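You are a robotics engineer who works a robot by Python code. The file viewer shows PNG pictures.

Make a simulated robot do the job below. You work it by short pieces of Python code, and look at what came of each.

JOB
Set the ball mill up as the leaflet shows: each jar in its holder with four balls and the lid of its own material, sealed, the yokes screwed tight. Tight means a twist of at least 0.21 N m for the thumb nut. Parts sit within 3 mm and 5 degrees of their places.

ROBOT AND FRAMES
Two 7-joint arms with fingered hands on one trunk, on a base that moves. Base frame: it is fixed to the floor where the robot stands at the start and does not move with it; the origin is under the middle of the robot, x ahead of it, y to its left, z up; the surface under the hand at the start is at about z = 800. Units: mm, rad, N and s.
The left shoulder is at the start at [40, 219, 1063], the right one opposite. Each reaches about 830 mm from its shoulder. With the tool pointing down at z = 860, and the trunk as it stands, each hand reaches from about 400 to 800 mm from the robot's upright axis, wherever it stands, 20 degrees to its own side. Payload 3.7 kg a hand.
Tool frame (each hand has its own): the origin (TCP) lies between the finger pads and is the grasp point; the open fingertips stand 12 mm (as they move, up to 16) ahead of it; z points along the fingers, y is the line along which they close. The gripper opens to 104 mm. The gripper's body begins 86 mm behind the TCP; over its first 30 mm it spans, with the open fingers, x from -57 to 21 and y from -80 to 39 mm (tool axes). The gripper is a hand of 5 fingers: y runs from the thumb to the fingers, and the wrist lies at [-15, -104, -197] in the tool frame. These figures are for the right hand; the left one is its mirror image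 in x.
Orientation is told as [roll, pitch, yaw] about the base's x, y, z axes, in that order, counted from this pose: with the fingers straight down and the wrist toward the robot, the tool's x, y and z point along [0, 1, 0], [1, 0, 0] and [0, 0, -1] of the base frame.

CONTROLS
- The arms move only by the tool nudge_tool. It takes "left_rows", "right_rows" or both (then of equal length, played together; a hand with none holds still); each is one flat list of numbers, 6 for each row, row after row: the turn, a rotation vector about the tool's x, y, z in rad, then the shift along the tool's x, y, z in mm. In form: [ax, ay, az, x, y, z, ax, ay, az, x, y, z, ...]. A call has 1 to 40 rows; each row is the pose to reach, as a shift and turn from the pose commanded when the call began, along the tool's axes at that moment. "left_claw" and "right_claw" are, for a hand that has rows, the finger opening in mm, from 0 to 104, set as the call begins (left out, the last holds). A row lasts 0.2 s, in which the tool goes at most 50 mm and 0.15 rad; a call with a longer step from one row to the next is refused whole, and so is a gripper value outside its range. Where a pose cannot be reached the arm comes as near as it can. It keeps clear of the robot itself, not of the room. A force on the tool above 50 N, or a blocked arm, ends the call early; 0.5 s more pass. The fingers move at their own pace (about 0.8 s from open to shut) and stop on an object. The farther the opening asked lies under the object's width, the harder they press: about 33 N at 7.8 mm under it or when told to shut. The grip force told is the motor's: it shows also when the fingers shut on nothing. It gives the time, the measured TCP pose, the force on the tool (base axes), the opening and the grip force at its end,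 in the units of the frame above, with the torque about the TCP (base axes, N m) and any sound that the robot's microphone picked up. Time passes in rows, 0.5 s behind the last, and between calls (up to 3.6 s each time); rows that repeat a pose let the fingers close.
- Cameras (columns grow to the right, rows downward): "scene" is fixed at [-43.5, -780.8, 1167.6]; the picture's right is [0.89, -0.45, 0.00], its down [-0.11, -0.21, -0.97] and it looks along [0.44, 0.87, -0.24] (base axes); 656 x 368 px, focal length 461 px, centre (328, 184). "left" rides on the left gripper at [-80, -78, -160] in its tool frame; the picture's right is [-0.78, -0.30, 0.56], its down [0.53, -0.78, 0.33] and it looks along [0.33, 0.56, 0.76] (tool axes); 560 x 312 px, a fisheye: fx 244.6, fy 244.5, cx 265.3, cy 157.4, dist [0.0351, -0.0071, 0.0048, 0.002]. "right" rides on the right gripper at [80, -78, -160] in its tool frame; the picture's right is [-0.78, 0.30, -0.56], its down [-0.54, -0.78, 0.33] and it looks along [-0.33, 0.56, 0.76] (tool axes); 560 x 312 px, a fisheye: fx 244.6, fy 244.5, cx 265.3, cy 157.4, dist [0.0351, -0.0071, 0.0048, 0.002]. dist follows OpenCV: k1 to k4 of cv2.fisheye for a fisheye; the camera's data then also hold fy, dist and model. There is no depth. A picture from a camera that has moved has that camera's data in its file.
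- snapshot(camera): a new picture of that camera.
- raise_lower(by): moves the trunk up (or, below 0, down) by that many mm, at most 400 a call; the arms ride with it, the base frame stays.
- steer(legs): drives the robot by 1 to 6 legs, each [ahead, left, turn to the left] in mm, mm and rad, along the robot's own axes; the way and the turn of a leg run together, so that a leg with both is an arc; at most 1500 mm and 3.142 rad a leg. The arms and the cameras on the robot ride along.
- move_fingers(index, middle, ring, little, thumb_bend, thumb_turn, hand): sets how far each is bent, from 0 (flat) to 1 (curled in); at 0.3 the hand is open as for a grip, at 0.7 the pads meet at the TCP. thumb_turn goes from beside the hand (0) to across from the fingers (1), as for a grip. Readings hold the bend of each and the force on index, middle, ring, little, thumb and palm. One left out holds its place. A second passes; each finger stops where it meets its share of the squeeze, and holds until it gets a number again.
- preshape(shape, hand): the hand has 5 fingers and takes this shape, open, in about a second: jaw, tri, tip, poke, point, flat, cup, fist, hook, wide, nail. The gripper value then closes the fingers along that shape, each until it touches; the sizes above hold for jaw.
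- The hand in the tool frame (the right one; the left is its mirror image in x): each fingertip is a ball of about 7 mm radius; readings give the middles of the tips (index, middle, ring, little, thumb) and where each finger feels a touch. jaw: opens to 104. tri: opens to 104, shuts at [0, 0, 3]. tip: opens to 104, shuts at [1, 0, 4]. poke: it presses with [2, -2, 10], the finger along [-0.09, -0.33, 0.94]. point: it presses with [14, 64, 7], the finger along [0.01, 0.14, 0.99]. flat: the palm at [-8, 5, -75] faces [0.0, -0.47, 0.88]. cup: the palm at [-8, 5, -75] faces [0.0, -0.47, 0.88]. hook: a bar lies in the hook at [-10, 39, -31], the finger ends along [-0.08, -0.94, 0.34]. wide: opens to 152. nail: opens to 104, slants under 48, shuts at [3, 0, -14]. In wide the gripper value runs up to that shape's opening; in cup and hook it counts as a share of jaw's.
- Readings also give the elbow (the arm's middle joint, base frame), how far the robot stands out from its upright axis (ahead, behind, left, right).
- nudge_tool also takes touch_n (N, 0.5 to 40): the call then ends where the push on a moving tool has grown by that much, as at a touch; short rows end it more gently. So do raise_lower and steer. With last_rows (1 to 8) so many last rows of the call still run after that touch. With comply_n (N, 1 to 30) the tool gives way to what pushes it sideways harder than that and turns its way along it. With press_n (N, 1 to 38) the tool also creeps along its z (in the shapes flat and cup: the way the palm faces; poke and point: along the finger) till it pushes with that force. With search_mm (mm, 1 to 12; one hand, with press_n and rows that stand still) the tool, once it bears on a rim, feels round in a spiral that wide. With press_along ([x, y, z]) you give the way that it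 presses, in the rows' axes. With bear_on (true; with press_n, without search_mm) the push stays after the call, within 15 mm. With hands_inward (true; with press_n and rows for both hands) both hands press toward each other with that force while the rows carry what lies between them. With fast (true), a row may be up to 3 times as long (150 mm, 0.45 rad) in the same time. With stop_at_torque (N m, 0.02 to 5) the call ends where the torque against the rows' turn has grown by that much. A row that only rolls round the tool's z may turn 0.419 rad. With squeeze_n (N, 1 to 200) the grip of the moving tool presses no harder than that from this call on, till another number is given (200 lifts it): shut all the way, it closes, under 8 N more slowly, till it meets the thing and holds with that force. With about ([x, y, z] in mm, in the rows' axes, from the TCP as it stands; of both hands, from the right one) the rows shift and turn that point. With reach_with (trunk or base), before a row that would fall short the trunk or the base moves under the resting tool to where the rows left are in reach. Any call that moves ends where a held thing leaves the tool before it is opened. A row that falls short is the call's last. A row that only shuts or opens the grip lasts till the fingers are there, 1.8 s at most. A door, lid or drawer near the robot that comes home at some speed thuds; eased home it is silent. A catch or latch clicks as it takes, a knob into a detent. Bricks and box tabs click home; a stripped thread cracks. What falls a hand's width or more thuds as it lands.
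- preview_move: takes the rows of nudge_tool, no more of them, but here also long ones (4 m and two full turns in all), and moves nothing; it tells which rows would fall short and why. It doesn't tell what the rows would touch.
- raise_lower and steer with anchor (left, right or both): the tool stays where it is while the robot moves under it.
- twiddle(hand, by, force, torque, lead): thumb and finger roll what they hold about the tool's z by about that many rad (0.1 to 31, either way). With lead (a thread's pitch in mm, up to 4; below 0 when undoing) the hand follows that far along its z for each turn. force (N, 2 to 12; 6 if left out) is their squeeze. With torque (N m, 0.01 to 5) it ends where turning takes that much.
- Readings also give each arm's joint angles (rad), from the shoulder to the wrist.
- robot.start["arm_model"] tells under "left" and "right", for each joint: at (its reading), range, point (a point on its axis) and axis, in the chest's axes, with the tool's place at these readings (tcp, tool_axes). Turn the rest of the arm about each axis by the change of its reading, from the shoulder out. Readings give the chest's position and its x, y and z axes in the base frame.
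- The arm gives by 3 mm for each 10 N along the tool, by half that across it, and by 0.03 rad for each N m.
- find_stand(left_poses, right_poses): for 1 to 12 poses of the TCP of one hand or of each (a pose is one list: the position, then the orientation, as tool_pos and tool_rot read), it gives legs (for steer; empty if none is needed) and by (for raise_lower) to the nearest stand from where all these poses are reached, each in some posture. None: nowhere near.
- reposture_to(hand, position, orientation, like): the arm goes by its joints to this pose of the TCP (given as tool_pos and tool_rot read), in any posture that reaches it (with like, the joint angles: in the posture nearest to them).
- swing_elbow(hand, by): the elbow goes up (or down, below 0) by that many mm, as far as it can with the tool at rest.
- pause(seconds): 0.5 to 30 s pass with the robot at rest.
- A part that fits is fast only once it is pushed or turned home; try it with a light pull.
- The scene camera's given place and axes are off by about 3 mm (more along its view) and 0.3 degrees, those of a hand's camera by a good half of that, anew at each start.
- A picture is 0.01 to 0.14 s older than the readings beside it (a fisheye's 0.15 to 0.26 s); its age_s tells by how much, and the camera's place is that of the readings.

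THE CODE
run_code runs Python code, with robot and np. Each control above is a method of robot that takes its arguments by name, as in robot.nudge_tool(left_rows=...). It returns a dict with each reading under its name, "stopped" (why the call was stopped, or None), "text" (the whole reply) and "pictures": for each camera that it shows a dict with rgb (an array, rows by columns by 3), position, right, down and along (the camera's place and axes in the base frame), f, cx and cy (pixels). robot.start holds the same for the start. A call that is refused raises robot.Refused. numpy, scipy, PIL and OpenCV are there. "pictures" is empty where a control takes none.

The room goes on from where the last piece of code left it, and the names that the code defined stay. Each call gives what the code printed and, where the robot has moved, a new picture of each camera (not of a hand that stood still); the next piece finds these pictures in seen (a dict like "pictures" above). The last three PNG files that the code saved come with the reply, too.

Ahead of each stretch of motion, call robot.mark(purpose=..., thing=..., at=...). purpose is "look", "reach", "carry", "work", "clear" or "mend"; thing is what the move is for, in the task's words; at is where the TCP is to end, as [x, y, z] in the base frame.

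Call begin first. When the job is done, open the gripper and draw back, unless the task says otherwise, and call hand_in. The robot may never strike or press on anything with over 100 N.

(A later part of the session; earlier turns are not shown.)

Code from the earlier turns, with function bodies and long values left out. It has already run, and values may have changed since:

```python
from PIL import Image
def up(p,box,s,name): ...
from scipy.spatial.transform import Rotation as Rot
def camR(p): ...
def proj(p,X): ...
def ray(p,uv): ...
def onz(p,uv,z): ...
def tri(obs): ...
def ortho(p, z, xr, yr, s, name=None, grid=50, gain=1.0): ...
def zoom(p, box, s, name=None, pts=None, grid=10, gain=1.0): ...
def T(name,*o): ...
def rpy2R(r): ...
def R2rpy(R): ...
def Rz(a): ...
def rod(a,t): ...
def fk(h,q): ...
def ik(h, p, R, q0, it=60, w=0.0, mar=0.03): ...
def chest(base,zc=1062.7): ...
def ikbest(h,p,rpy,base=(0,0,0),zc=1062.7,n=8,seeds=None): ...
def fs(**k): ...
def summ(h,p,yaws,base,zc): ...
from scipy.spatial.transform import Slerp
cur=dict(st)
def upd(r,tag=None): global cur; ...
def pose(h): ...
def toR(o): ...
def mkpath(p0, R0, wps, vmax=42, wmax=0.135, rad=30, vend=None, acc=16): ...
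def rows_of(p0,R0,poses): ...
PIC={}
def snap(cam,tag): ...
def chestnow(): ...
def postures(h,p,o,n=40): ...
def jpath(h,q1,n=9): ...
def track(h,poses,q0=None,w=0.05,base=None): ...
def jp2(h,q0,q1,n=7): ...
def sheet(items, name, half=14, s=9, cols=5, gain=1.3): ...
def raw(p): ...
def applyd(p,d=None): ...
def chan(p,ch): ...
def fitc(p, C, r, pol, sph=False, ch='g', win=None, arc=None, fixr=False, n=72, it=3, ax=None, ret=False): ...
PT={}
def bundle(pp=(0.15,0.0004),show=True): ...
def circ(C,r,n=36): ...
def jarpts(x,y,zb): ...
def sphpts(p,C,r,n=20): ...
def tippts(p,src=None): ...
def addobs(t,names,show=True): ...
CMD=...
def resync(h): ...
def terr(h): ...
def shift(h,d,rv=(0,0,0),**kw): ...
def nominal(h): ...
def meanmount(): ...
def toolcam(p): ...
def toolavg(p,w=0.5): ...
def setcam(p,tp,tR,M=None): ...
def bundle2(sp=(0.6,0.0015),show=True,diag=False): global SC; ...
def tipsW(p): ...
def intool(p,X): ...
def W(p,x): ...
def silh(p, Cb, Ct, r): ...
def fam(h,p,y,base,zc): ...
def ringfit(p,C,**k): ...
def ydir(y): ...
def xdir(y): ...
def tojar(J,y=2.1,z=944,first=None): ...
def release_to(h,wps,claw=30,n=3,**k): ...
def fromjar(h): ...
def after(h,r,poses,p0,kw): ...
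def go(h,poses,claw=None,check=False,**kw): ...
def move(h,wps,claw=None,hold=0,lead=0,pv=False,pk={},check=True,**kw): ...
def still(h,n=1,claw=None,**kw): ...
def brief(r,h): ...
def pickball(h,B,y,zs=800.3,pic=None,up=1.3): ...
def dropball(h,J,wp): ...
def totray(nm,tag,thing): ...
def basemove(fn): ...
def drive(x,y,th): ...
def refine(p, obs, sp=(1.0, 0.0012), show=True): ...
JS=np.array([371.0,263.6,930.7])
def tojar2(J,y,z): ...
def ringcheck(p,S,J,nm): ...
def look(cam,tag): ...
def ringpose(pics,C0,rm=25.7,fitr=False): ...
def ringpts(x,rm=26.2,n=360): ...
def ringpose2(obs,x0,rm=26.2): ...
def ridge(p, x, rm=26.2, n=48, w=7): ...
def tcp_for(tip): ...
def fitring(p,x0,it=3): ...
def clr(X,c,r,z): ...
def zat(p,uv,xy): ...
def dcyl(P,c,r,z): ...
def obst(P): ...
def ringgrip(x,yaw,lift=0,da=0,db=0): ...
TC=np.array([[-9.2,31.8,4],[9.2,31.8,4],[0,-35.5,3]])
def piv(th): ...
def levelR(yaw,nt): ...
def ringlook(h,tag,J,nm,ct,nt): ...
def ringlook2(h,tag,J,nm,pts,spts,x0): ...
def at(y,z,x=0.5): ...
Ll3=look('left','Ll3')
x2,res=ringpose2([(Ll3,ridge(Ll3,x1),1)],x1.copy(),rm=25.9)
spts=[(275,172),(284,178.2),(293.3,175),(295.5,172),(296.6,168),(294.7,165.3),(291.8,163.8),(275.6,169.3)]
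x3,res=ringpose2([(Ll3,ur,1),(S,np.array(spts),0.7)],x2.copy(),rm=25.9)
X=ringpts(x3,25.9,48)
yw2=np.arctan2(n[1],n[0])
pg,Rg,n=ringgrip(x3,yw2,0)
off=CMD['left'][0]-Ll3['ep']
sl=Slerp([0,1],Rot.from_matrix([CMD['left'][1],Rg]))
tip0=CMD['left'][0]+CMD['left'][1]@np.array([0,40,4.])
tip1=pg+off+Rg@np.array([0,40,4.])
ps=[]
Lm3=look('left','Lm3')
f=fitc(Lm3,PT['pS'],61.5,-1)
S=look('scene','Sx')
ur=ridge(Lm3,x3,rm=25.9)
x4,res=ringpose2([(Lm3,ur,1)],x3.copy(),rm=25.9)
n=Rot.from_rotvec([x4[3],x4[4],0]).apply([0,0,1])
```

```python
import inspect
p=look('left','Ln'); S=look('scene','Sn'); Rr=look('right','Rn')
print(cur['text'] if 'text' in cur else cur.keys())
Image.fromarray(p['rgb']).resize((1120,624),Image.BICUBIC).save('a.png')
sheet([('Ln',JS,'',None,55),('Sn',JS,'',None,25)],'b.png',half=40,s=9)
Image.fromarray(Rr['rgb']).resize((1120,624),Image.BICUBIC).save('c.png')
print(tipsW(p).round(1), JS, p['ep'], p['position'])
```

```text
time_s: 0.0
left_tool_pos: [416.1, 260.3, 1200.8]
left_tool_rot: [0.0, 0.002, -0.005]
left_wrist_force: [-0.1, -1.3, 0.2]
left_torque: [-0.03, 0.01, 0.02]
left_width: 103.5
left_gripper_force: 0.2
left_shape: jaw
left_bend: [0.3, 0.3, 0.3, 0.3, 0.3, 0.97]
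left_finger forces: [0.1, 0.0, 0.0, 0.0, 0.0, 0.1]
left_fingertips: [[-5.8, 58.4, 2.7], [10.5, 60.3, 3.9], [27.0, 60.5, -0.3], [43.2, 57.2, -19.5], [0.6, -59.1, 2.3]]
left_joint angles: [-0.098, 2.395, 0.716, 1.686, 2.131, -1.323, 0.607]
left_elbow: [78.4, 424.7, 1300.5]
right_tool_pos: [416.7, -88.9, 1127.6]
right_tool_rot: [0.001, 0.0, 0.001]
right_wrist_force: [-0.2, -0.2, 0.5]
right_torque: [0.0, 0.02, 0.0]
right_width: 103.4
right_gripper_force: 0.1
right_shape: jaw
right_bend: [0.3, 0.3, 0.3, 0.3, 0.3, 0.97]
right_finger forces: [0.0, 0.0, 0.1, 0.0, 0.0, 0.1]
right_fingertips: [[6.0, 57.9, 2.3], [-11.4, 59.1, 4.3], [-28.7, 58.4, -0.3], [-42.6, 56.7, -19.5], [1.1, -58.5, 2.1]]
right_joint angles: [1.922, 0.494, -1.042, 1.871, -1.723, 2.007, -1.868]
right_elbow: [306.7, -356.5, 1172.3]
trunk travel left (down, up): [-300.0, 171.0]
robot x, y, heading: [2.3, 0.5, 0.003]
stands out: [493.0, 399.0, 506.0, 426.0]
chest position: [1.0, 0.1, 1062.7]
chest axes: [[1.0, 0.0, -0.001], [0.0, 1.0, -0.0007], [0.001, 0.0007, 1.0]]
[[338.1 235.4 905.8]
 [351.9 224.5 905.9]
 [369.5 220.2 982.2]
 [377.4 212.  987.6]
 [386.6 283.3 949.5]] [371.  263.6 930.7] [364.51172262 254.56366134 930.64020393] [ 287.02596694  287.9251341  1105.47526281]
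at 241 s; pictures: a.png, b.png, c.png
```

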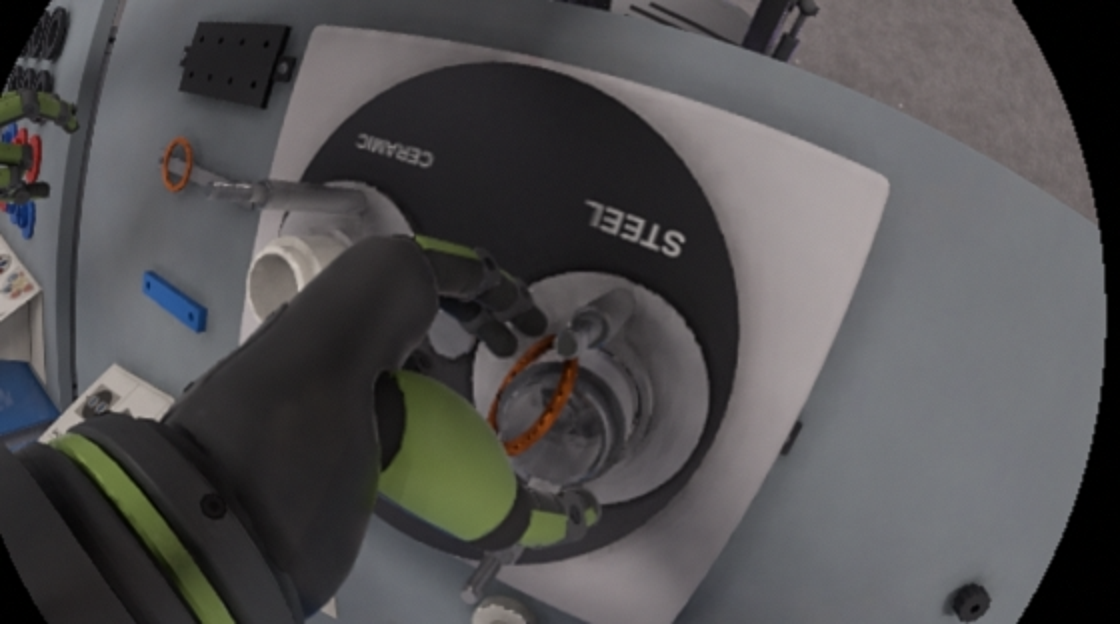

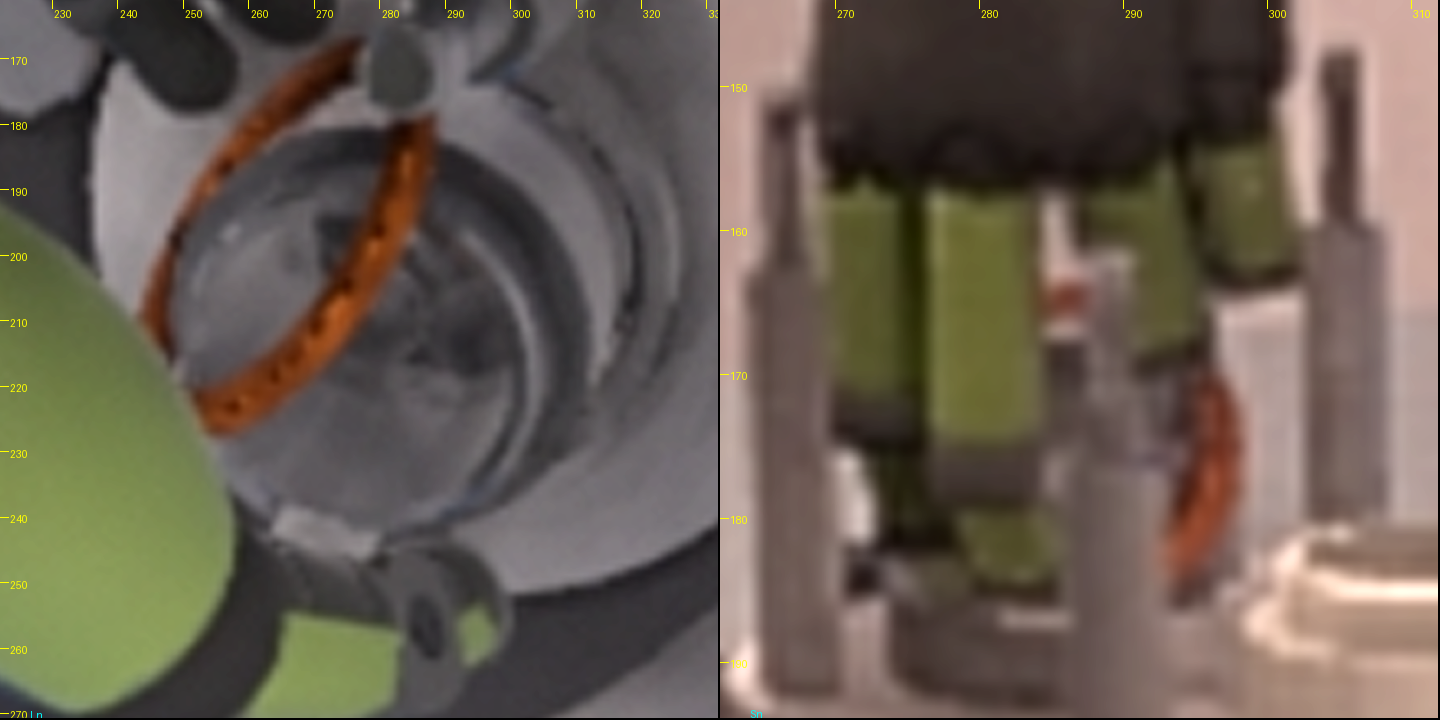

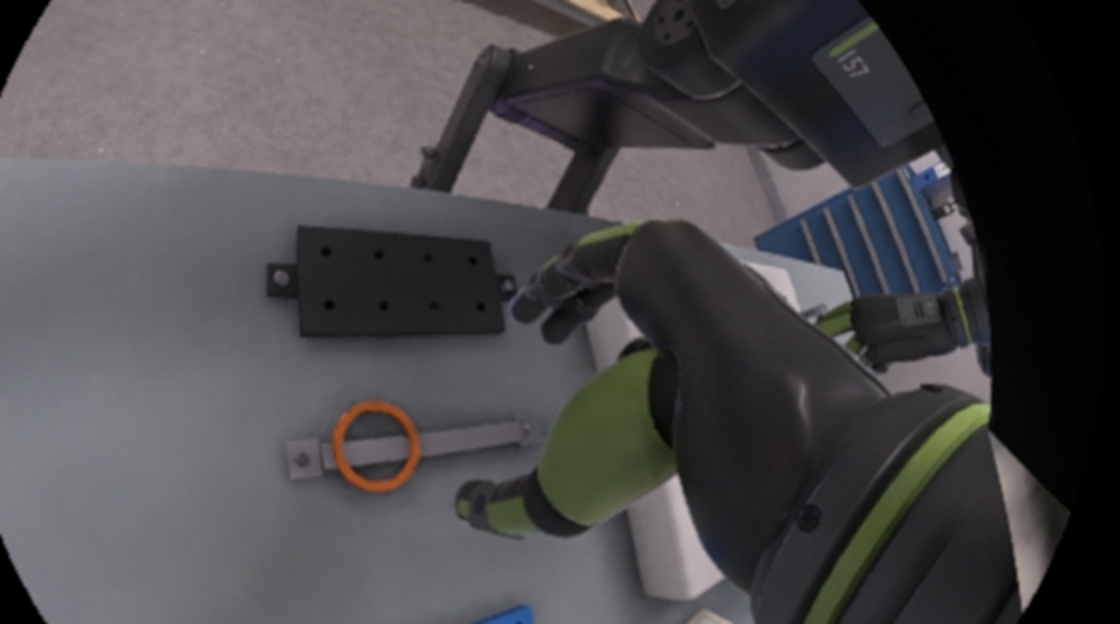

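```python
pts=[(276,169),(268,174),(260,182),(252,193),(247,204),(245.5,211),(253,224),(259,223),(267,216),(274,207),(280,196),(284,186),(285.5,180)]
spts=[(285.8,164.8),(296.5,171.5),(297,175),(295.7,179),(294,183)]
p=PIC['Ln'];S=PIC['Sn']
f=fitc(p,PT['pS'],61.5,-1); refine(p,[(PT['pS'],f['uv'],0.15)])
for x0 in ([360,250,918,0.8,-0.6],[362,252,920,0.65,-0.5]):
    x,res=ringpose2([(p,np.array(pts),1),(S,np.array(spts),0.5)],np.array(x0,float),rm=25.9); print(x.round(2),np.abs(res).mean(),np.degrees(np.hypot(*x[3:])))
x4=x
X=ringpts(x,25.9,48)
print([(round(np.degrees(np.arctan2(*(q-JS)[1::-1]))),round(np.hypot(*(q-JS)[:2]),1),round(q[2],1)) for q in X[::2]])
print([(intool(p,q).round(0).tolist()) for q in X[::4]])
sheet([(k,x[:3],'',np.vstack([X,circ(JS,22.4),circ(JS-[0,0,8],28)]),hf) for k,hf in (('Ln',45),('Sn',18))],'a.png',half=38,s=9)
print(tipsW(p).round(1))
```

```text
refined [363.8 253.9 930.5] d [-0.7 -0.7 -0.2] [-0.0001  0.0001  0.    ] res [[-0.0, -0.0]]
[363.13 245.61 919.12   0.96  -0.43] 0.31173807044461693 60.201382632044066
[363.13 245.61 919.12   0.96  -0.43] 0.3117272296969898 60.20157280232337
[(-55, 27.8, 928.4), (-54, 23.3, 933.4), (-55, 17.9, 937.4), (-63, 12.1, 940.1), (-92, 7.4, 941.5), (-144, 8.0, 941.3), (-167, 13.1, 939.6), (-173, 18.9, 936.5), (-174, 24.1, 932.2), (-172, 28.3, 927.1), (-169, 31.5, 921.3), (-164, 33.4, 915.5), (-157, 34.2, 909.9), (-150, 34.1, 904.9), (-141, 33.6, 900.9), (-130, 32.9, 898.1), (-118, 32.5, 896.8), (-107, 32.6, 896.9), (-95, 33.2, 898.6), (-85, 33.9, 901.7), (-76, 34.5, 906.0), (-69, 34.4, 911.2), (-63, 33.4, 916.9), (-59, 31.2, 922.7)]
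[[26.0, -2.0, 4.0], [17.0, -9.0, -2.0], [4.0, -11.0, -6.0], [-8.0, -7.0, -7.0], [-18.0, 3.0, -4.0], [-21.0, 15.0, 1.0], [-17.0, 26.0, 8.0], [-8.0, 33.0, 14.0], [5.0, 35.0, 18.0], [17.0, 30.0, 19.0], [27.0, 21.0, 16.0], [30.0, 9.0, 10.0]]
[[337.4 234.7 905.6]
 [351.2 223.8 905.7]
 [368.8 219.5 982. ]
 [376.7 211.3 987.4]
 [385.9 282.6 949.3]]
at 241 s; pictures: a.png
```

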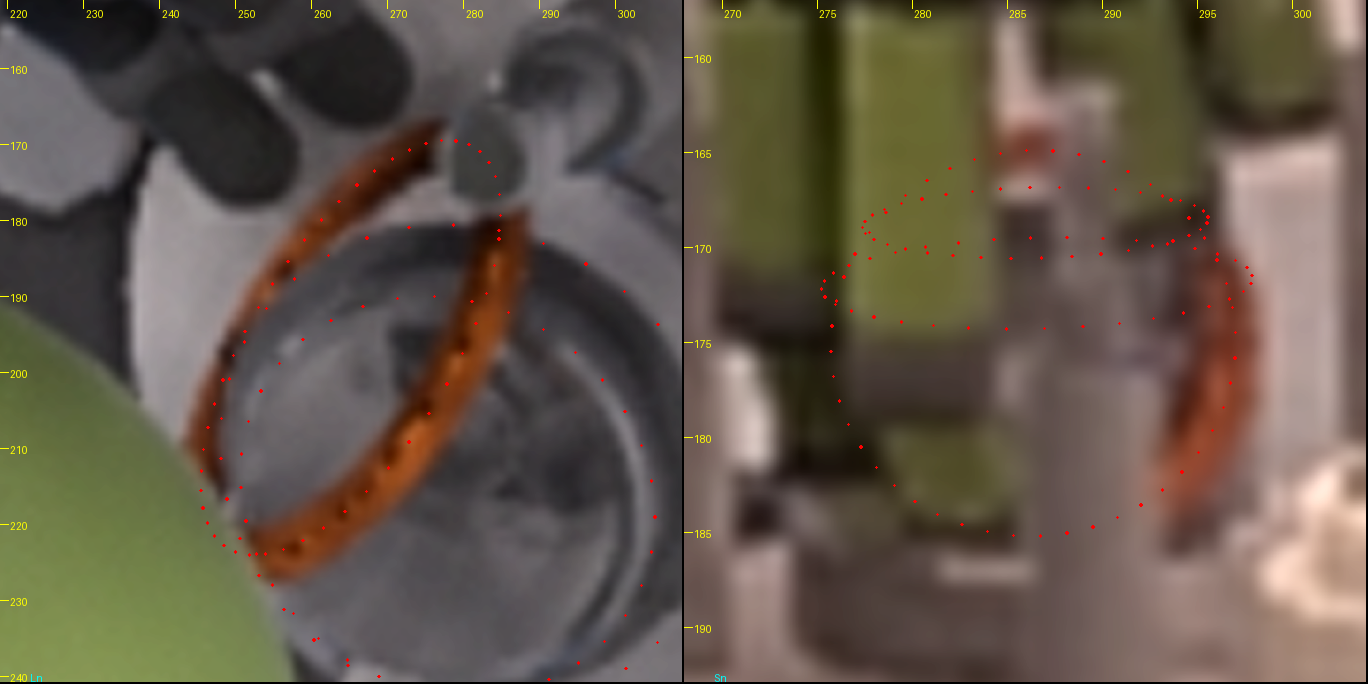

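```python
import time
Rn=PIC['Rn']; S=PIC['Sn']
T=tipsW(Rn); print(Rn['tips'].round(1), PIC['Ln']['tips'].round(1))
ln=np.array([T[4]+Rn['eR']@np.array([0,0,k]) for k in range(-30,10,5)])
sheet([('Sn',Rn['ep']+[0,0,20],'',np.vstack([sphpts(S,T[4],7),sphpts(S,T[0],7),ln]),45),('Rn',T[4],'',np.vstack([sphpts(Rn,T[4],7),ln]),35)],'a.png',half=40,s=9)
```

```text
[[  9.3  42.    4. ]
 [ -9.4  42.1   3.8]
 [-26.   -7.  -54.8]
 [-35.4  -8.8 -61.7]
 [  0.1 -43.1   2.9]] [[ -9.4  39.7   4.4]
 [  8.2  39.9   4.2]
 [ 25.1  -6.8 -56.5]
 [ 36.4  -8.2 -61.9]
 [  0.2 -40.7   3.3]]
at 241 s; pictures: a.png
```

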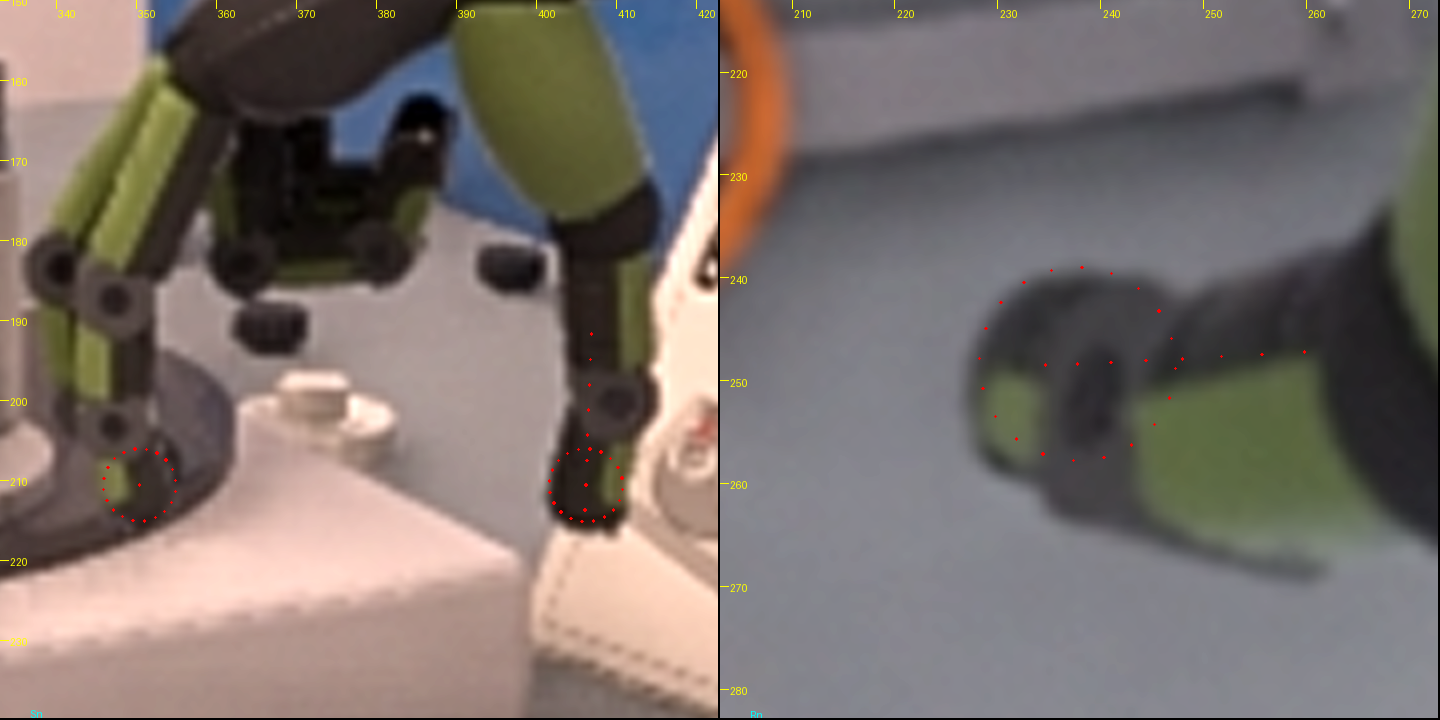

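```python
def sdbox(r,z,r0,r1,z1):
    dr=np.where(r>r1,r-r1,np.where(r<r0,r-r0,0.)); dz=np.maximum(z-z1,0); d=np.hypot(dr,dz)+1e-9
    return d,dr/d,dz/d
def simring(x0,tipfun,T,mu,muf=1.0,N=48,dt=2e-4,rm=25.9,rt=3.1,rn=22.4,log=10):
    # mm, g, s ; jar axis at origin, z as base; forces in g mm/s2 (1e-6 N)
    m=5.;I=np.array([.5,.5,1])*m*rm**2; an=np.linspace(0,2*np.pi,N,endpoint=False); B=np.c_[np.cos(an),np.sin(an),0*an]*rm
    c=np.array(x0[:3],float);R=Rot.from_rotvec([x0[3],x0[4],0]).as_matrix(); v=np.zeros(3);w=np.zeros(3); k=8e5; cd=500.
    K=None; out=[]; n=int(T/dt); fm=0
    for it in range(n):
        t=it*dt; A=B@R.T; P=c+A; r=np.hypot(P[:,0],P[:,1])+1e-9; er=np.c_[P[:,0]/r,P[:,1]/r,0*r]; Ds=[];Ns=[];Vs=[];Ms=[]
        for b in ((rn-3.2,rn,930.7),(19.2,28,922.7),(29.5,35,892.5),(0,200,875.5)):
            d,a,bz=sdbox(r,P[:,2],*b); nn=er*a[:,None]; nn[:,2]=bz; Ds.append(d);Ns.append(nn);Vs.append(np.zeros((N,3)));Ms.append(np.full(N,mu))
        c1=tipfun(t);c2=tipfun(t+1e-3)
        for (a,b,rr),(a2,_,_) in zip(c1,c2):
            u=b-a; tt=np.clip((P-a)@u/(u@u),0,1); D=P-a-tt[:,None]*u; d=np.linalg.norm(D,axis=1); Ds.append(d-rr);Ns.append(D/d[:,None]);Vs.append(np.tile((a2-a)/1e-3,(N,1)));Ms.append(np.full(N,muf))
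        D=np.concatenate(Ds); 
        if K is None: K=np.zeros((len(D),3))
        act=D<rt; K[~act]=0; idx=np.where(act)[0]; F=np.array([0,0,-9810*m]);Tq=np.zeros(3)
        if len(idx):
            nn=np.concatenate(Ns)[idx]; a=A[idx%N]-nn*rt; vr=v+np.cross(w,a)-np.concatenate(Vs)[idx]; vn=(vr*nn).sum(1); vt=vr-vn[:,None]*nn
            fn=np.maximum(k*(rt-D[idx])-cd*vn,0); s=K[idx]+vt*dt; s-=nn*(s*nn).sum(1)[:,None]; ft=-k*s-cd*vt; lim=np.concatenate(Ms)[idx]*fn; mg=np.linalg.norm(ft,axis=1)+1e-9; sc=np.minimum(1,lim/mg); ft*=sc[:,None]; K[idx]=np.where((sc<1)[:,None],-ft/k,s)
            f=nn*fn[:,None]+ft; F=F+f.sum(0); Tq=np.cross(a,f).sum(0); fm=max(fm,np.linalg.norm(f[idx>=4*N].sum(0))*1e-6)
        v+=F/m*dt; wb=R.T@w; wb+=(R.T@Tq-np.cross(wb,I*wb))/I*dt; w=R@wb; v*=1-3*dt; w*=1-3*dt; c=c+v*dt; th=w*dt; R=R+np.array([[0,-th[2],th[1]],[th[2],0,-th[0]],[-th[1],th[0],0]])@R
        if it%50==0: u_,_,vt_=np.linalg.svd(R); R=u_@vt_
        if (it+1)%(n//log)==0: out.append((round(t,2),c.round(1).tolist(),round(np.degrees(np.arccos(abs(R[2,2])))),round(P[:,2].max(),1),round(fm,2))); fm=0
    return out
def thumbpath(ts,ss,zs,lat=0):
    def f(t):
        a=np.array([np.interp(t,ts,ss),lat,np.interp(t,ts,zs)])
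        return [(a,a+np.array([3.,0,14]),7.3),(a+np.array([4.5,0,-7.5]),a+np.array([6.,0,-3]),1.2)]
    return f
t0=time.time()
for mu in (0.4,1.0):
    print('mu',mu)
    for o in simring([-19.7,0,919.3,0,-1.05],thumbpath([0,.2,1.4,1.7,2.0],[-18.5,-18.5,17,17,17],[940.5,940.5,940,940,950]),2.0,mu,log=14): print(o)
print(time.time()-t0)
```

```text
mu 0.4
(0.14, [-19.3, -0.0, 919.4], 63, 942.4, 0.24)
(0.29, [-19.9, 0.0, 920.7], 55, 942.0, 0.06)
(0.43, [-21.0, -0.0, 923.9], 40, 940.5, 0.1)
(0.57, [-19.2, -0.0, 926.7], 31, 940.1, 0.07)
(0.71, [-15.8, -0.0, 927.8], 28, 939.8, 0.07)
(0.86, [-12.4, -0.0, 929.3], 23, 939.5, 0.06)
(1.0, [-8.5, -0.0, 929.6], 22, 939.4, 0.07)
(1.14, [-5.5, -0.0, 931.2], 15, 937.9, 0.11)
(1.29, [-1.9, -0.0, 930.3], 10, 934.8, 0.06)
(1.43, [0.3, -0.0, 925.8], 0, 925.8, 0)
(1.57, [0.3, -0.0, 925.8], 0, 925.8, 0)
(1.71, [0.3, -0.0, 925.8], 0, 925.8, 0)
(1.86, [0.3, -0.0, 925.8], 0, 925.8, 0)
(2.0, [0.3, -0.0, 925.8], 0, 925.8, 0)
mu 1.0
(0.14, [-19.3, 0.0, 919.4], 63, 942.4, 0.22)
(0.29, [-20.4, 0.0, 920.9], 54, 941.8, 0.09)
(0.43, [-21.5, 0.0, 923.9], 39, 940.2, 0.12)
(0.57, [-20.0, 0.0, 927.2], 28, 939.4, 0.12)
(0.71, [-16.5, 0.0, 928.3], 25, 939.2, 0.07)
(0.86, [-13.0, 0.0, 929.6], 21, 938.9, 0.11)
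(1.0, [-8.9, 0.0, 930.0], 20, 938.8, 0.06)
(1.14, [-6.2, 0.0, 930.4], 17, 938.1, 3.22)
(1.29, [-0.1, 0.0, 927.4], 3, 929.0, 6.6)
(1.43, [0.2, -0.0, 925.8], 0, 925.8, 0)
(1.57, [0.2, -0.0, 925.8], 0, 925.8, 0)
(1.71, [0.2, -0.0, 925.8], 0, 925.8, 0)
(1.86, [0.2, -0.0, 925.8], 0, 925.8, 0)
(2.0, [0.2, -0.0, 925.8], 0, 925.8, 0)
16.970803260803223
at 241 s; pictures: none, as the robot has not moved
```

```python
for mu,dz,lat in ((1.0,0,0),(1.0,1.5,2.5),(0.7,2.5,-2),(0.7,-0.5,3),(1.3,1,1)):
    o=simring([-19.7,0,919.3,0,-1.05],thumbpath([0,.1,.5,.95,1.15,1.4,1.6,1.8],[-18.5,-18.5,-5,8,12,18,18,18],np.array([940.5,940.5,937,937,940,940,940,950])+dz,lat),1.8,mu,log=9)
    print(mu,dz,lat,[(a[1][0],a[2],a[3],a[4]) for a in o])
```

```text
1.0 0 0 [(-22.1, 47, 940.9, 0.22), (-21.9, 22, 937.8, 0.15), (-17.0, 12, 936.5, 0.12), (-11.3, 11, 936.4, 0.09), (-5.7, 15, 937.2, 0.15), (-2.4, 10, 935.2, 0.41), (0.3, 0, 925.8, 0.07), (0.3, 0, 925.8, 0), (0.3, 0, 925.8, 0)]
1.0 1.5 2.5 [(-22.2, 47, 940.9, 0.21), (-22.1, 23, 937.8, 0.16), (-17.3, 12, 936.3, 0.18), (-11.6, 11, 936.4, 0.11), (-5.8, 17, 938.1, 0.17), (11.4, 5, 943.5, 5.85), (18.7, 62, 943.1, 1.24), (19.3, 63, 942.3, 0.1), (19.3, 63, 942.3, 0.07)]
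0.7 2.5 -2 [(-22.5, 47, 940.9, 0.24), (-22.2, 23, 937.8, 0.12), (-17.4, 12, 936.4, 0.12), (-11.7, 11, 936.4, 0.08), (-5.8, 18, 938.2, 0.1), (-3.4, 14, 937.1, 0.19), (0.4, 14, 938.1, 0.38), (0.4, 14, 938.1, 0.22), (0.4, 24, 946.8, 1.38)]
0.7 -0.5 3 [(-21.9, 46, 940.9, 0.24), (-21.7, 22, 937.8, 0.12), (-16.9, 12, 936.4, 0.12), (-11.2, 12, 936.5, 0.08), (-5.4, 18, 938.4, 0.12), (-2.1, 15, 938.7, 0.19), (2.0, 19, 942.3, 1.36), (2.1, 16, 937.8, 0.78), (2.1, 16, 937.8, 0)]
1.3 1 1 [(-22.1, 47, 941.0, 0.2), (-22.0, 23, 937.9, 0.15), (-17.2, 12, 936.5, 0.19), (-11.6, 11, 936.4, 0.11), (-5.8, 15, 937.3, 0.12), (-0.6, 8, 932.8, 2.18), (0.1, 0, 926.5, 0.06), (-0.2, 0, 925.8, 0), (-0.2, 0, 925.8, 0)]
at 241 s; pictures: none, as the robot has not moved
```

```python
def handpath(ts,ss,zs,fs,fz,lat=0):
    def f(t):
        a=np.array([np.interp(t,ts,ss),lat,np.interp(t,ts,zs)]); out=[(a,a+np.array([0.,0,14]),7.3),(a+np.array([6,0,-6.5]),a+np.array([6.,0,-2]),1.2)]
        for l in (-9,9):
            b=np.array([np.interp(t,ts,fs),lat+l,np.interp(t,ts,fz)]); out.append((b,b+np.array([-7.,0,12]),7.))
        return out
    return f
ts=[0,.1,.5,1.1,1.3,1.6,1.7,2.0]; ss=np.array([-18.5,-18.5,-6,11,11,11,11,11]); zs=np.array([940.5,940.5,938,938,938,938,938,955]); fs=ss-np.array([53,53,53,53,53,46,46,46]); fz=zs-11
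for mu,dz,lat,ds in ((1.0,0,0,0),(1.0,1.5,2.5,0),(0.6,2.5,-2,-1),(0.6,-1.5,2,0),(1.3,1,1,-1),(0.3,0,1,-1)):
    o=simring([-19.7,0,919.3,0,-1.05],handpath(ts,ss+ds,zs+dz,fs+ds,fz+dz,lat),2.0,mu,log=10)
    print(mu,dz,lat,[(a[1][0],a[2],a[3],a[4]) for a in o])
```

```text
1.0 0 0 [(-22.4, 48, 941.0, 0.17), (-21.9, 27, 938.6, 0.16), (-17.7, 17, 937.4, 0.15), (-12.3, 15, 937.3, 0.1), (-6.6, 15, 937.3, 0.07), (-4.0, 12, 936.1, 0.34), (-4.0, 12, 936.1, 0), (-0.8, 8, 933.2, 0.61), (0.4, 0, 925.8, 0.6), (0.4, 0, 925.8, 0)]
1.0 1.5 2.5 [(-22.3, 48, 941.0, 0.18), (-21.9, 27, 938.5, 0.18), (-17.8, 17, 937.4, 0.19), (-12.3, 15, 937.4, 0.12), (-6.5, 17, 938.1, 0.13), (-4.3, 18, 938.4, 1.25), (-4.3, 18, 938.4, 1.23), (-3.3, 17, 937.6, 6.35), (-1.1, 13, 936.7, 6.36), (-1.1, 13, 936.7, 0)]
0.6 2.5 -2 [(-22.1, 52, 941.1, 0.15), (-23.0, 26, 938.5, 0.13), (-18.7, 17, 937.3, 0.11), (-13.3, 15, 937.2, 0.08), (-7.7, 15, 937.4, 0.06), (-4.7, 14, 937.1, 0.14), (-4.7, 14, 937.1, 0), (-3.5, 16, 939.4, 1.67), (-1.3, 9, 934.1, 1.58), (-1.3, 9, 934.1, 0)]
0.6 -1.5 2 [(-22.4, 48, 940.9, 0.19), (-21.9, 26, 938.4, 0.14), (-17.7, 16, 937.3, 0.13), (-12.2, 15, 937.3, 0.09), (-6.5, 16, 937.6, 0.07), (-4.0, 14, 936.8, 0.13), (-4.0, 14, 936.8, 0), (0.1, 1, 926.8, 0.45), (0.4, 0, 925.8, 0.07), (0.4, 0, 925.8, 0)]
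1.3 1 1 [(-22.7, 50, 941.0, 0.16), (-22.7, 28, 938.6, 0.13), (-18.9, 16, 937.3, 0.23), (-13.5, 15, 937.2, 0.12), (-7.8, 14, 937.2, 0.11), (-5.3, 15, 937.2, 0.88), (-5.3, 15, 937.2, 0.88), (-4.5, 14, 936.7, 6.98), (-1.0, 9, 933.6, 7.0), (-1.0, 9, 933.6, 0)]
0.3 0 1 [(-23.2, 49, 940.7, 0.21), (-22.1, 31, 939.0, 0.14), (-18.4, 19, 937.8, 0.12), (-12.5, 20, 938.7, 0.13), (-7.1, 19, 938.4, 0.07), (-4.9, 14, 936.8, 0.08), (-4.9, 14, 936.8, 0.01), (0.0, 7, 932.3, 0.74), (0.2, 0, 925.8, 0), (0.2, 0, 925.8, 0)]
at 241 s; pictures: none, as the robot has not moved
```

```python
sd=np.array([0.407,0.914,0]); Rh=toR((0,0.23,-1.99)); th=np.array([0.2,-27.2,3.3])
def tcp_th(s,z): return np.array([JS[0],JS[1],z])+s*sd-Rh@th
print(tcp_th(-21,940.5),tcp_th(11,937.7),CMD['left'][0])
robot.mark(purpose='mend',thing='seal ring on the steel jar',at=tcp_th(-21,940.5).tolist())
p0=CMD['left'][0]
r=move('left',[(p0+np.array([-2,-4,16]),None),(tcp_th(-21,957),Rh)],pk=dict(vmax=14,acc=6,rad=10))
p=look('left','Lo'); S=look('scene','So'); f=fitc(p,PT['pS'],61.5,-1); refine(p,[(PT['pS'],f['uv'],0.15)])
X=ringpts(x4,25.9,48)
print(p['ep']-CMD['left'][0],tipsW(p).round(1))
sheet([(k,x4[:3],'',np.vstack([X,circ(JS,22.4),circ(JS-[0,0,8],28),sphpts(PIC[k],tipsW(p)[4],7)]),hf) for k,hf in (('Lo',50),('So',25))],'a.png',half=38,s=9)
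```

```text
[351.18433984 219.60963304 937.51211046] [364.20833984 248.85763304 934.71211046] [364.66358131 252.75383577 930.97943835]
t 242.3 stop  | left [352.0, 221.6, 952.5] [0.004, 0.234, -1.988] F [-0.4, 0.0, -0.2] T [0.02, 0.01, -0.01] w 66.7 g 0.2
   ff [0.1, 0.0, 0.1, 0.0, 0.0, 0.0] q [1.183, 0.993, -1.173, 2.461, 1.616, -1.381, -0.319] elb [391.8, 554.7, 1111.3]
   >> left joints allow a turn about the tool's z of: [3.491, 0.0]
   err [ 0.8  2.  -1.5] [ 0.002 -0.005  0.001] 6 rows
refined [353.2 223.4 953.6] d [0.7 1.7 0.1] [ 0.0001 -0.0001 -0.    ] res [[0.0, 0.0]]
[ 2.06182537  3.81089156 -0.39446075] [[ 329.4  192.8  940.1]
 [ 345.4  185.5  940.4]
 [ 373.4  207.5 1010.3]
 [ 383.7  203.  1015.9]
 [ 369.8  260.2  959.8]]
at 242 s; pictures: scene, left, a.png
```

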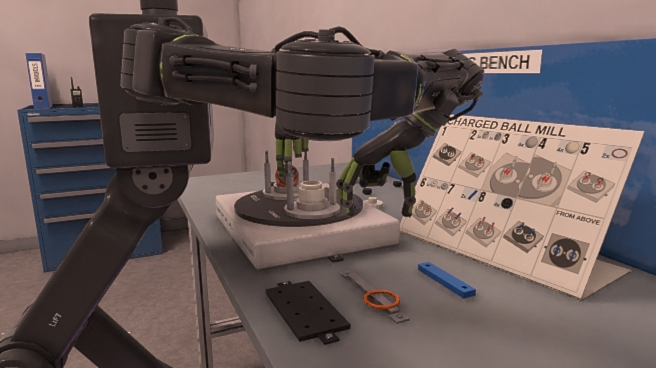

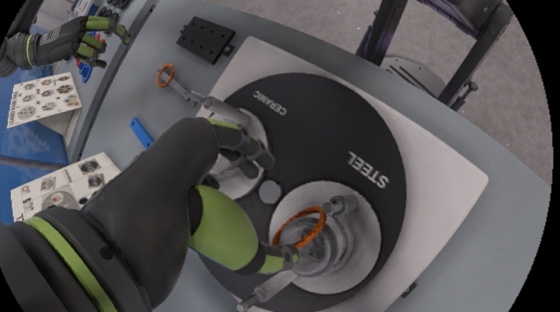

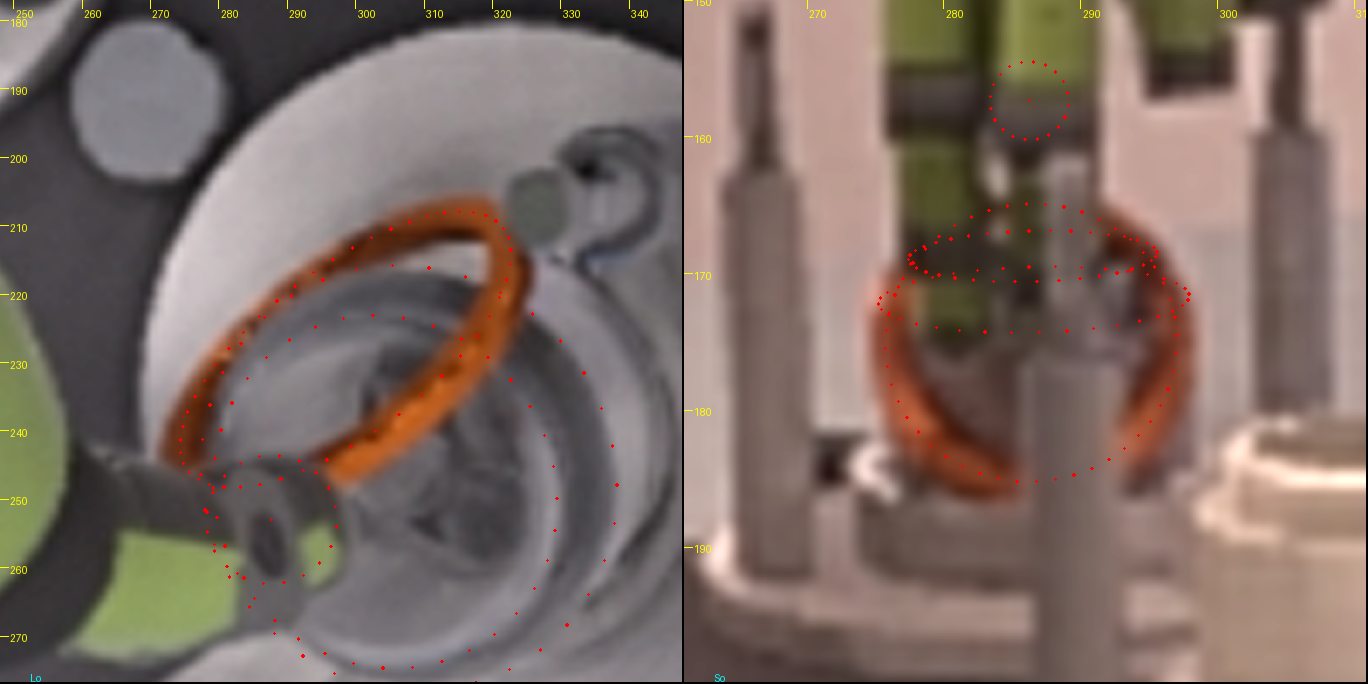

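```python
robot.mark(purpose='mend',thing='seal ring on the steel jar',at=tcp_th(-3,937.7).tolist())
ps=[(tcp_th(s,z),Rh) for s,z in [(-22.5,957),(-24,954),(-24.5,949),(-24.5,944),(-24,941.2),(-21,940.5),(-17,939.7),(-13,938.7),(-9,938),(-5,937.8),(-3,937.8)]]
r=go('left',ps,claw=39,check=True,touch_n=4,squeeze_n=3.5)
p=look('left','Lp'); S=look('scene','Sp'); f=fitc(p,PT['pS'],61.5,-1); refine(p,[(PT['pS'],f['uv'],0.15)])
ld=np.array([sd[1],-sd[0],0])
def slz(P): P=np.atleast_2d(P); return np.c_[(P-JS)@sd,(P-JS)@ld,P[:,2]].round(1)
print(p['ep']-CMD['left'][0],slz(tipsW(p)))
sheet([(k,JS,'',np.vstack([circ(JS,22.4),circ(JS-[0,0,8],28),sphpts(PIC[k],tipsW(p)[4],7)]),hf) for k,hf in (('Lp',55),('Sp',25))],'a.png',half=38,s=9)
```

```text
t 244.8 stop  | left [358.4, 238.5, 933.6] [0.006, 0.234, -1.988] F [-0.2, 0.0, 0.1] T [-0.02, 0.0, 0.01] w 38.4 g 0.0
   ff [0.0, 0.1, 0.1, 0.1, 0.1, 0.0] q [1.133, 1.079, -1.216, 2.454, 1.574, -1.323, -0.422] elb [371.9, 576.2, 1118.2]
   >> left joints allow a turn about the tool's z of: [3.491, -0.175]
   err [-0.1  2.4 -1.2] [ 0.001 -0.007  0.001] 11 rows
refined [357.  237.8 933.3] d [-1.9 -1.3 -0.3] [-0.0001  0.0001  0.    ] res [[0.0, -0.0]]
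[-1.50603093  1.74175594 -1.4779477 ] [[-54.4 -10.7 923.2]
 [-54.2   5.  922.9]
 [-35.7  22.6 990. ]
 [-35.6  33.8 995.6]
 [ -1.3  -3.  936.9]]
at 245 s; pictures: scene, left, a.png
```

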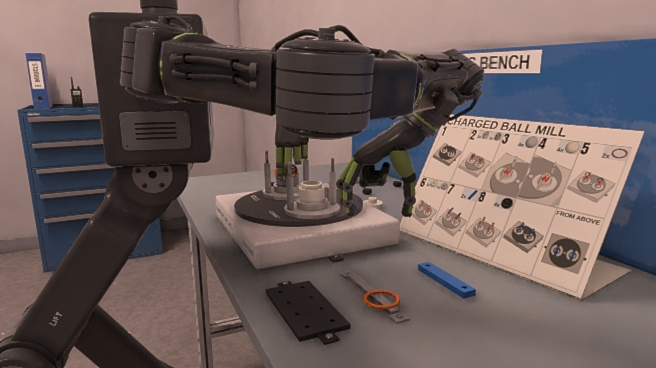

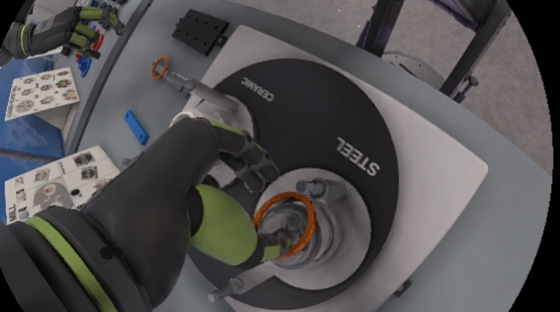

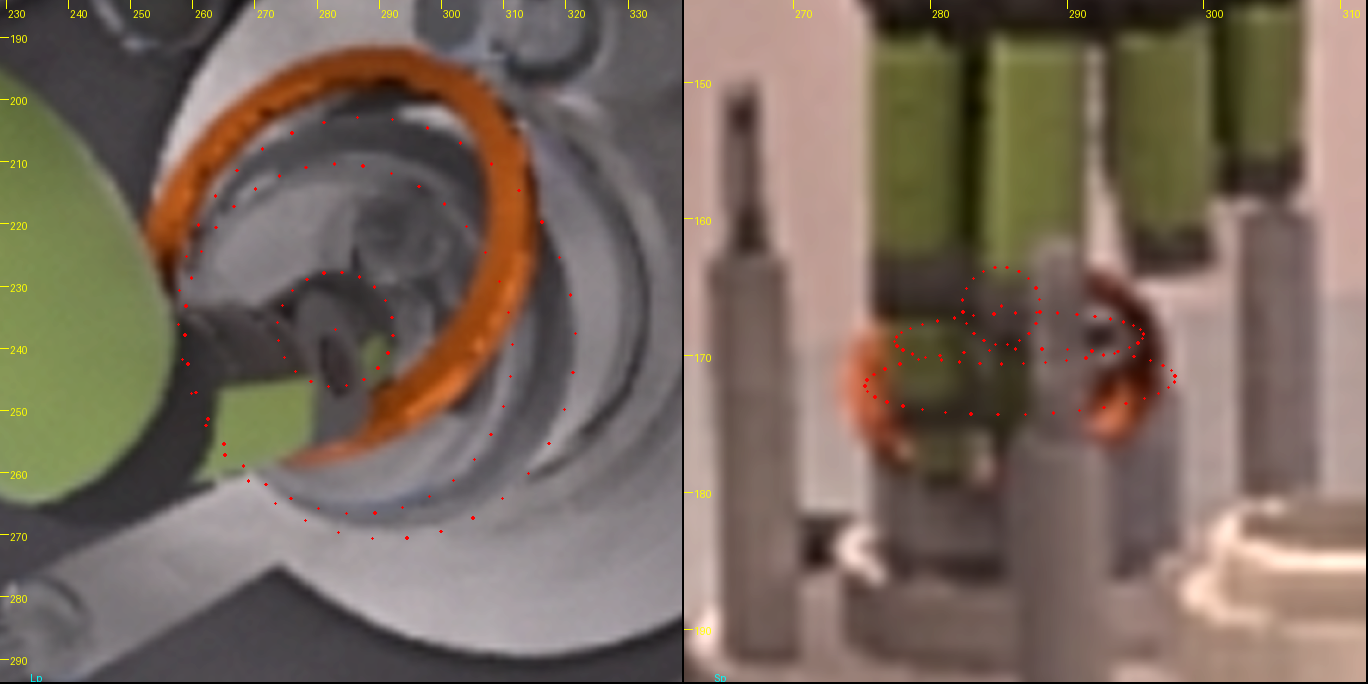

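```python
pts=[(255,222),(262,210),(272,200),(283,195),(293,194.5),(303,199),(309,207),(311.5,220),(310,230),(305,240),(298,248),(290,253)]
spts=[(275,172),(276.5,176.5),(292.5,164.8),(295.5,169),(294.5,174),(292.5,175.5)]
p=PIC['Lp'];S=PIC['Sp']
x,res=ringpose2([(p,np.array(pts),1),(S,np.array(spts),0.5)],np.array([364,249,929,0.4,-0.2]),rm=25.9); print(x.round(2),np.abs(res).mean(),np.degrees(np.hypot(*x[3:])))
x,res=ringpose2([(p,ridge(p,x),1),(S,np.array(spts),0.5)],x,rm=25.9); print(x.round(2),np.abs(res).mean(),np.degrees(np.hypot(*x[3:])))
X=ringpts(x,25.9,48); print(slz(x[:3])); print(slz(X[::4]).tolist())
sheet([(k,JS,'',np.vstack([X,sphpts(PIC[k],tipsW(p)[4],7)]),hf) for k,hf in (('Lp',55),('Sp',25))],'a.png',half=38,s=9)
```

```text
[364.14 253.75 927.08   0.37  -0.29] 0.3425539707330521 27.0341646444862
[363.94 253.48 927.22   0.41  -0.32] 0.22072305239135132 29.863613739694745
[[-12.1  -2.3 927.2]]
[[-3.6, 20.8, 935.1], [5.7, 12.1, 939.2], [10.3, -0.4, 940.0], [8.9, -13.5, 937.4], [1.8, -23.6, 932.1], [-9.0, -28.0, 925.5], [-20.6, -25.5, 919.3], [-30.0, -16.8, 915.3], [-34.6, -4.2, 914.4], [-33.2, 8.9, 917.0], [-26.1, 18.9, 922.4], [-15.3, 23.3, 929.0]]
at 245 s; pictures: a.png
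```

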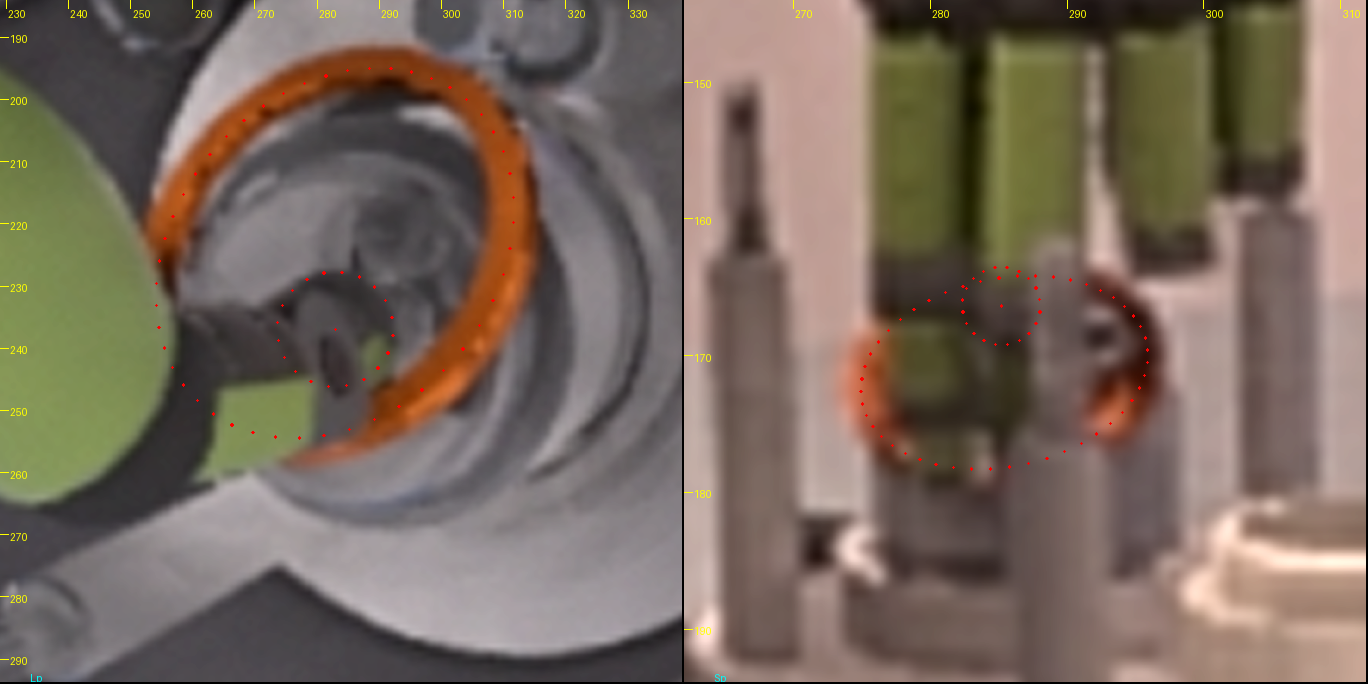

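```python
ps=[(tcp_th(s,z)+l*ld,Rh) for s,z,l in [(-1.5,936.8,1.2),(1,936,2.2),(3.5,935.5,2.5),(6,935.5,2.5),(8.5,935.7,2.5)]]
r=go('left',ps,check=True,touch_n=3)
p=look('left','Lq'); S=look('scene','Sq'); f=fitc(p,PT['pS'],61.5,-1); refine(p,[(PT['pS'],f['uv'],0.15)])
print(p['ep']-CMD['left'][0],slz(tipsW(p)))
sheet([(k,JS,'',np.vstack([circ(JS,22.4),circ(JS-[0,0,8],28),sphpts(PIC[k],tipsW(p)[4],7)]),hf) for k,hf in (('Lq',55),('Sq',25))],'a.png',half=38,s=9)
```

```text
t 246.1 stop  | left [364.7, 247.7, 931.0] [0.006, 0.232, -1.988] F [0.3, -0.2, 0.7] T [-0.02, 0.01, 0.0] w 38.3 g 0.1
   ff [0.0, 0.0, 0.0, 0.1, 0.4, 0.0] q [1.124, 1.117, -1.21, 2.438, 1.593, -1.314, -0.476] elb [365.7, 585.7, 1119.8]
   >> left_touch: [-, -, -, -, [-2.7, -34.3, 8.4]] / left joints allow a turn about the tool's z of: [3.491, -0.175]
   err [-0.8  2.1 -1.7] [-0.001 -0.006  0.001] 5 rows
refined [363.5 246.5 931.7] d [-1.4 -1.9 -0. ] [-0.0001  0.0001  0.    ] res [[-0.0, -0.0]]
[-1.99355825  0.91147593 -0.9621739 ] [[-43.9  -8.2 921.6]
 [-43.7   7.4 921.4]
 [-25.1  24.9 988.4]
 [-25.   36.2 994.1]
 [  9.2  -0.6 935.3]]
at 246 s; pictures: scene, left, a.png
```

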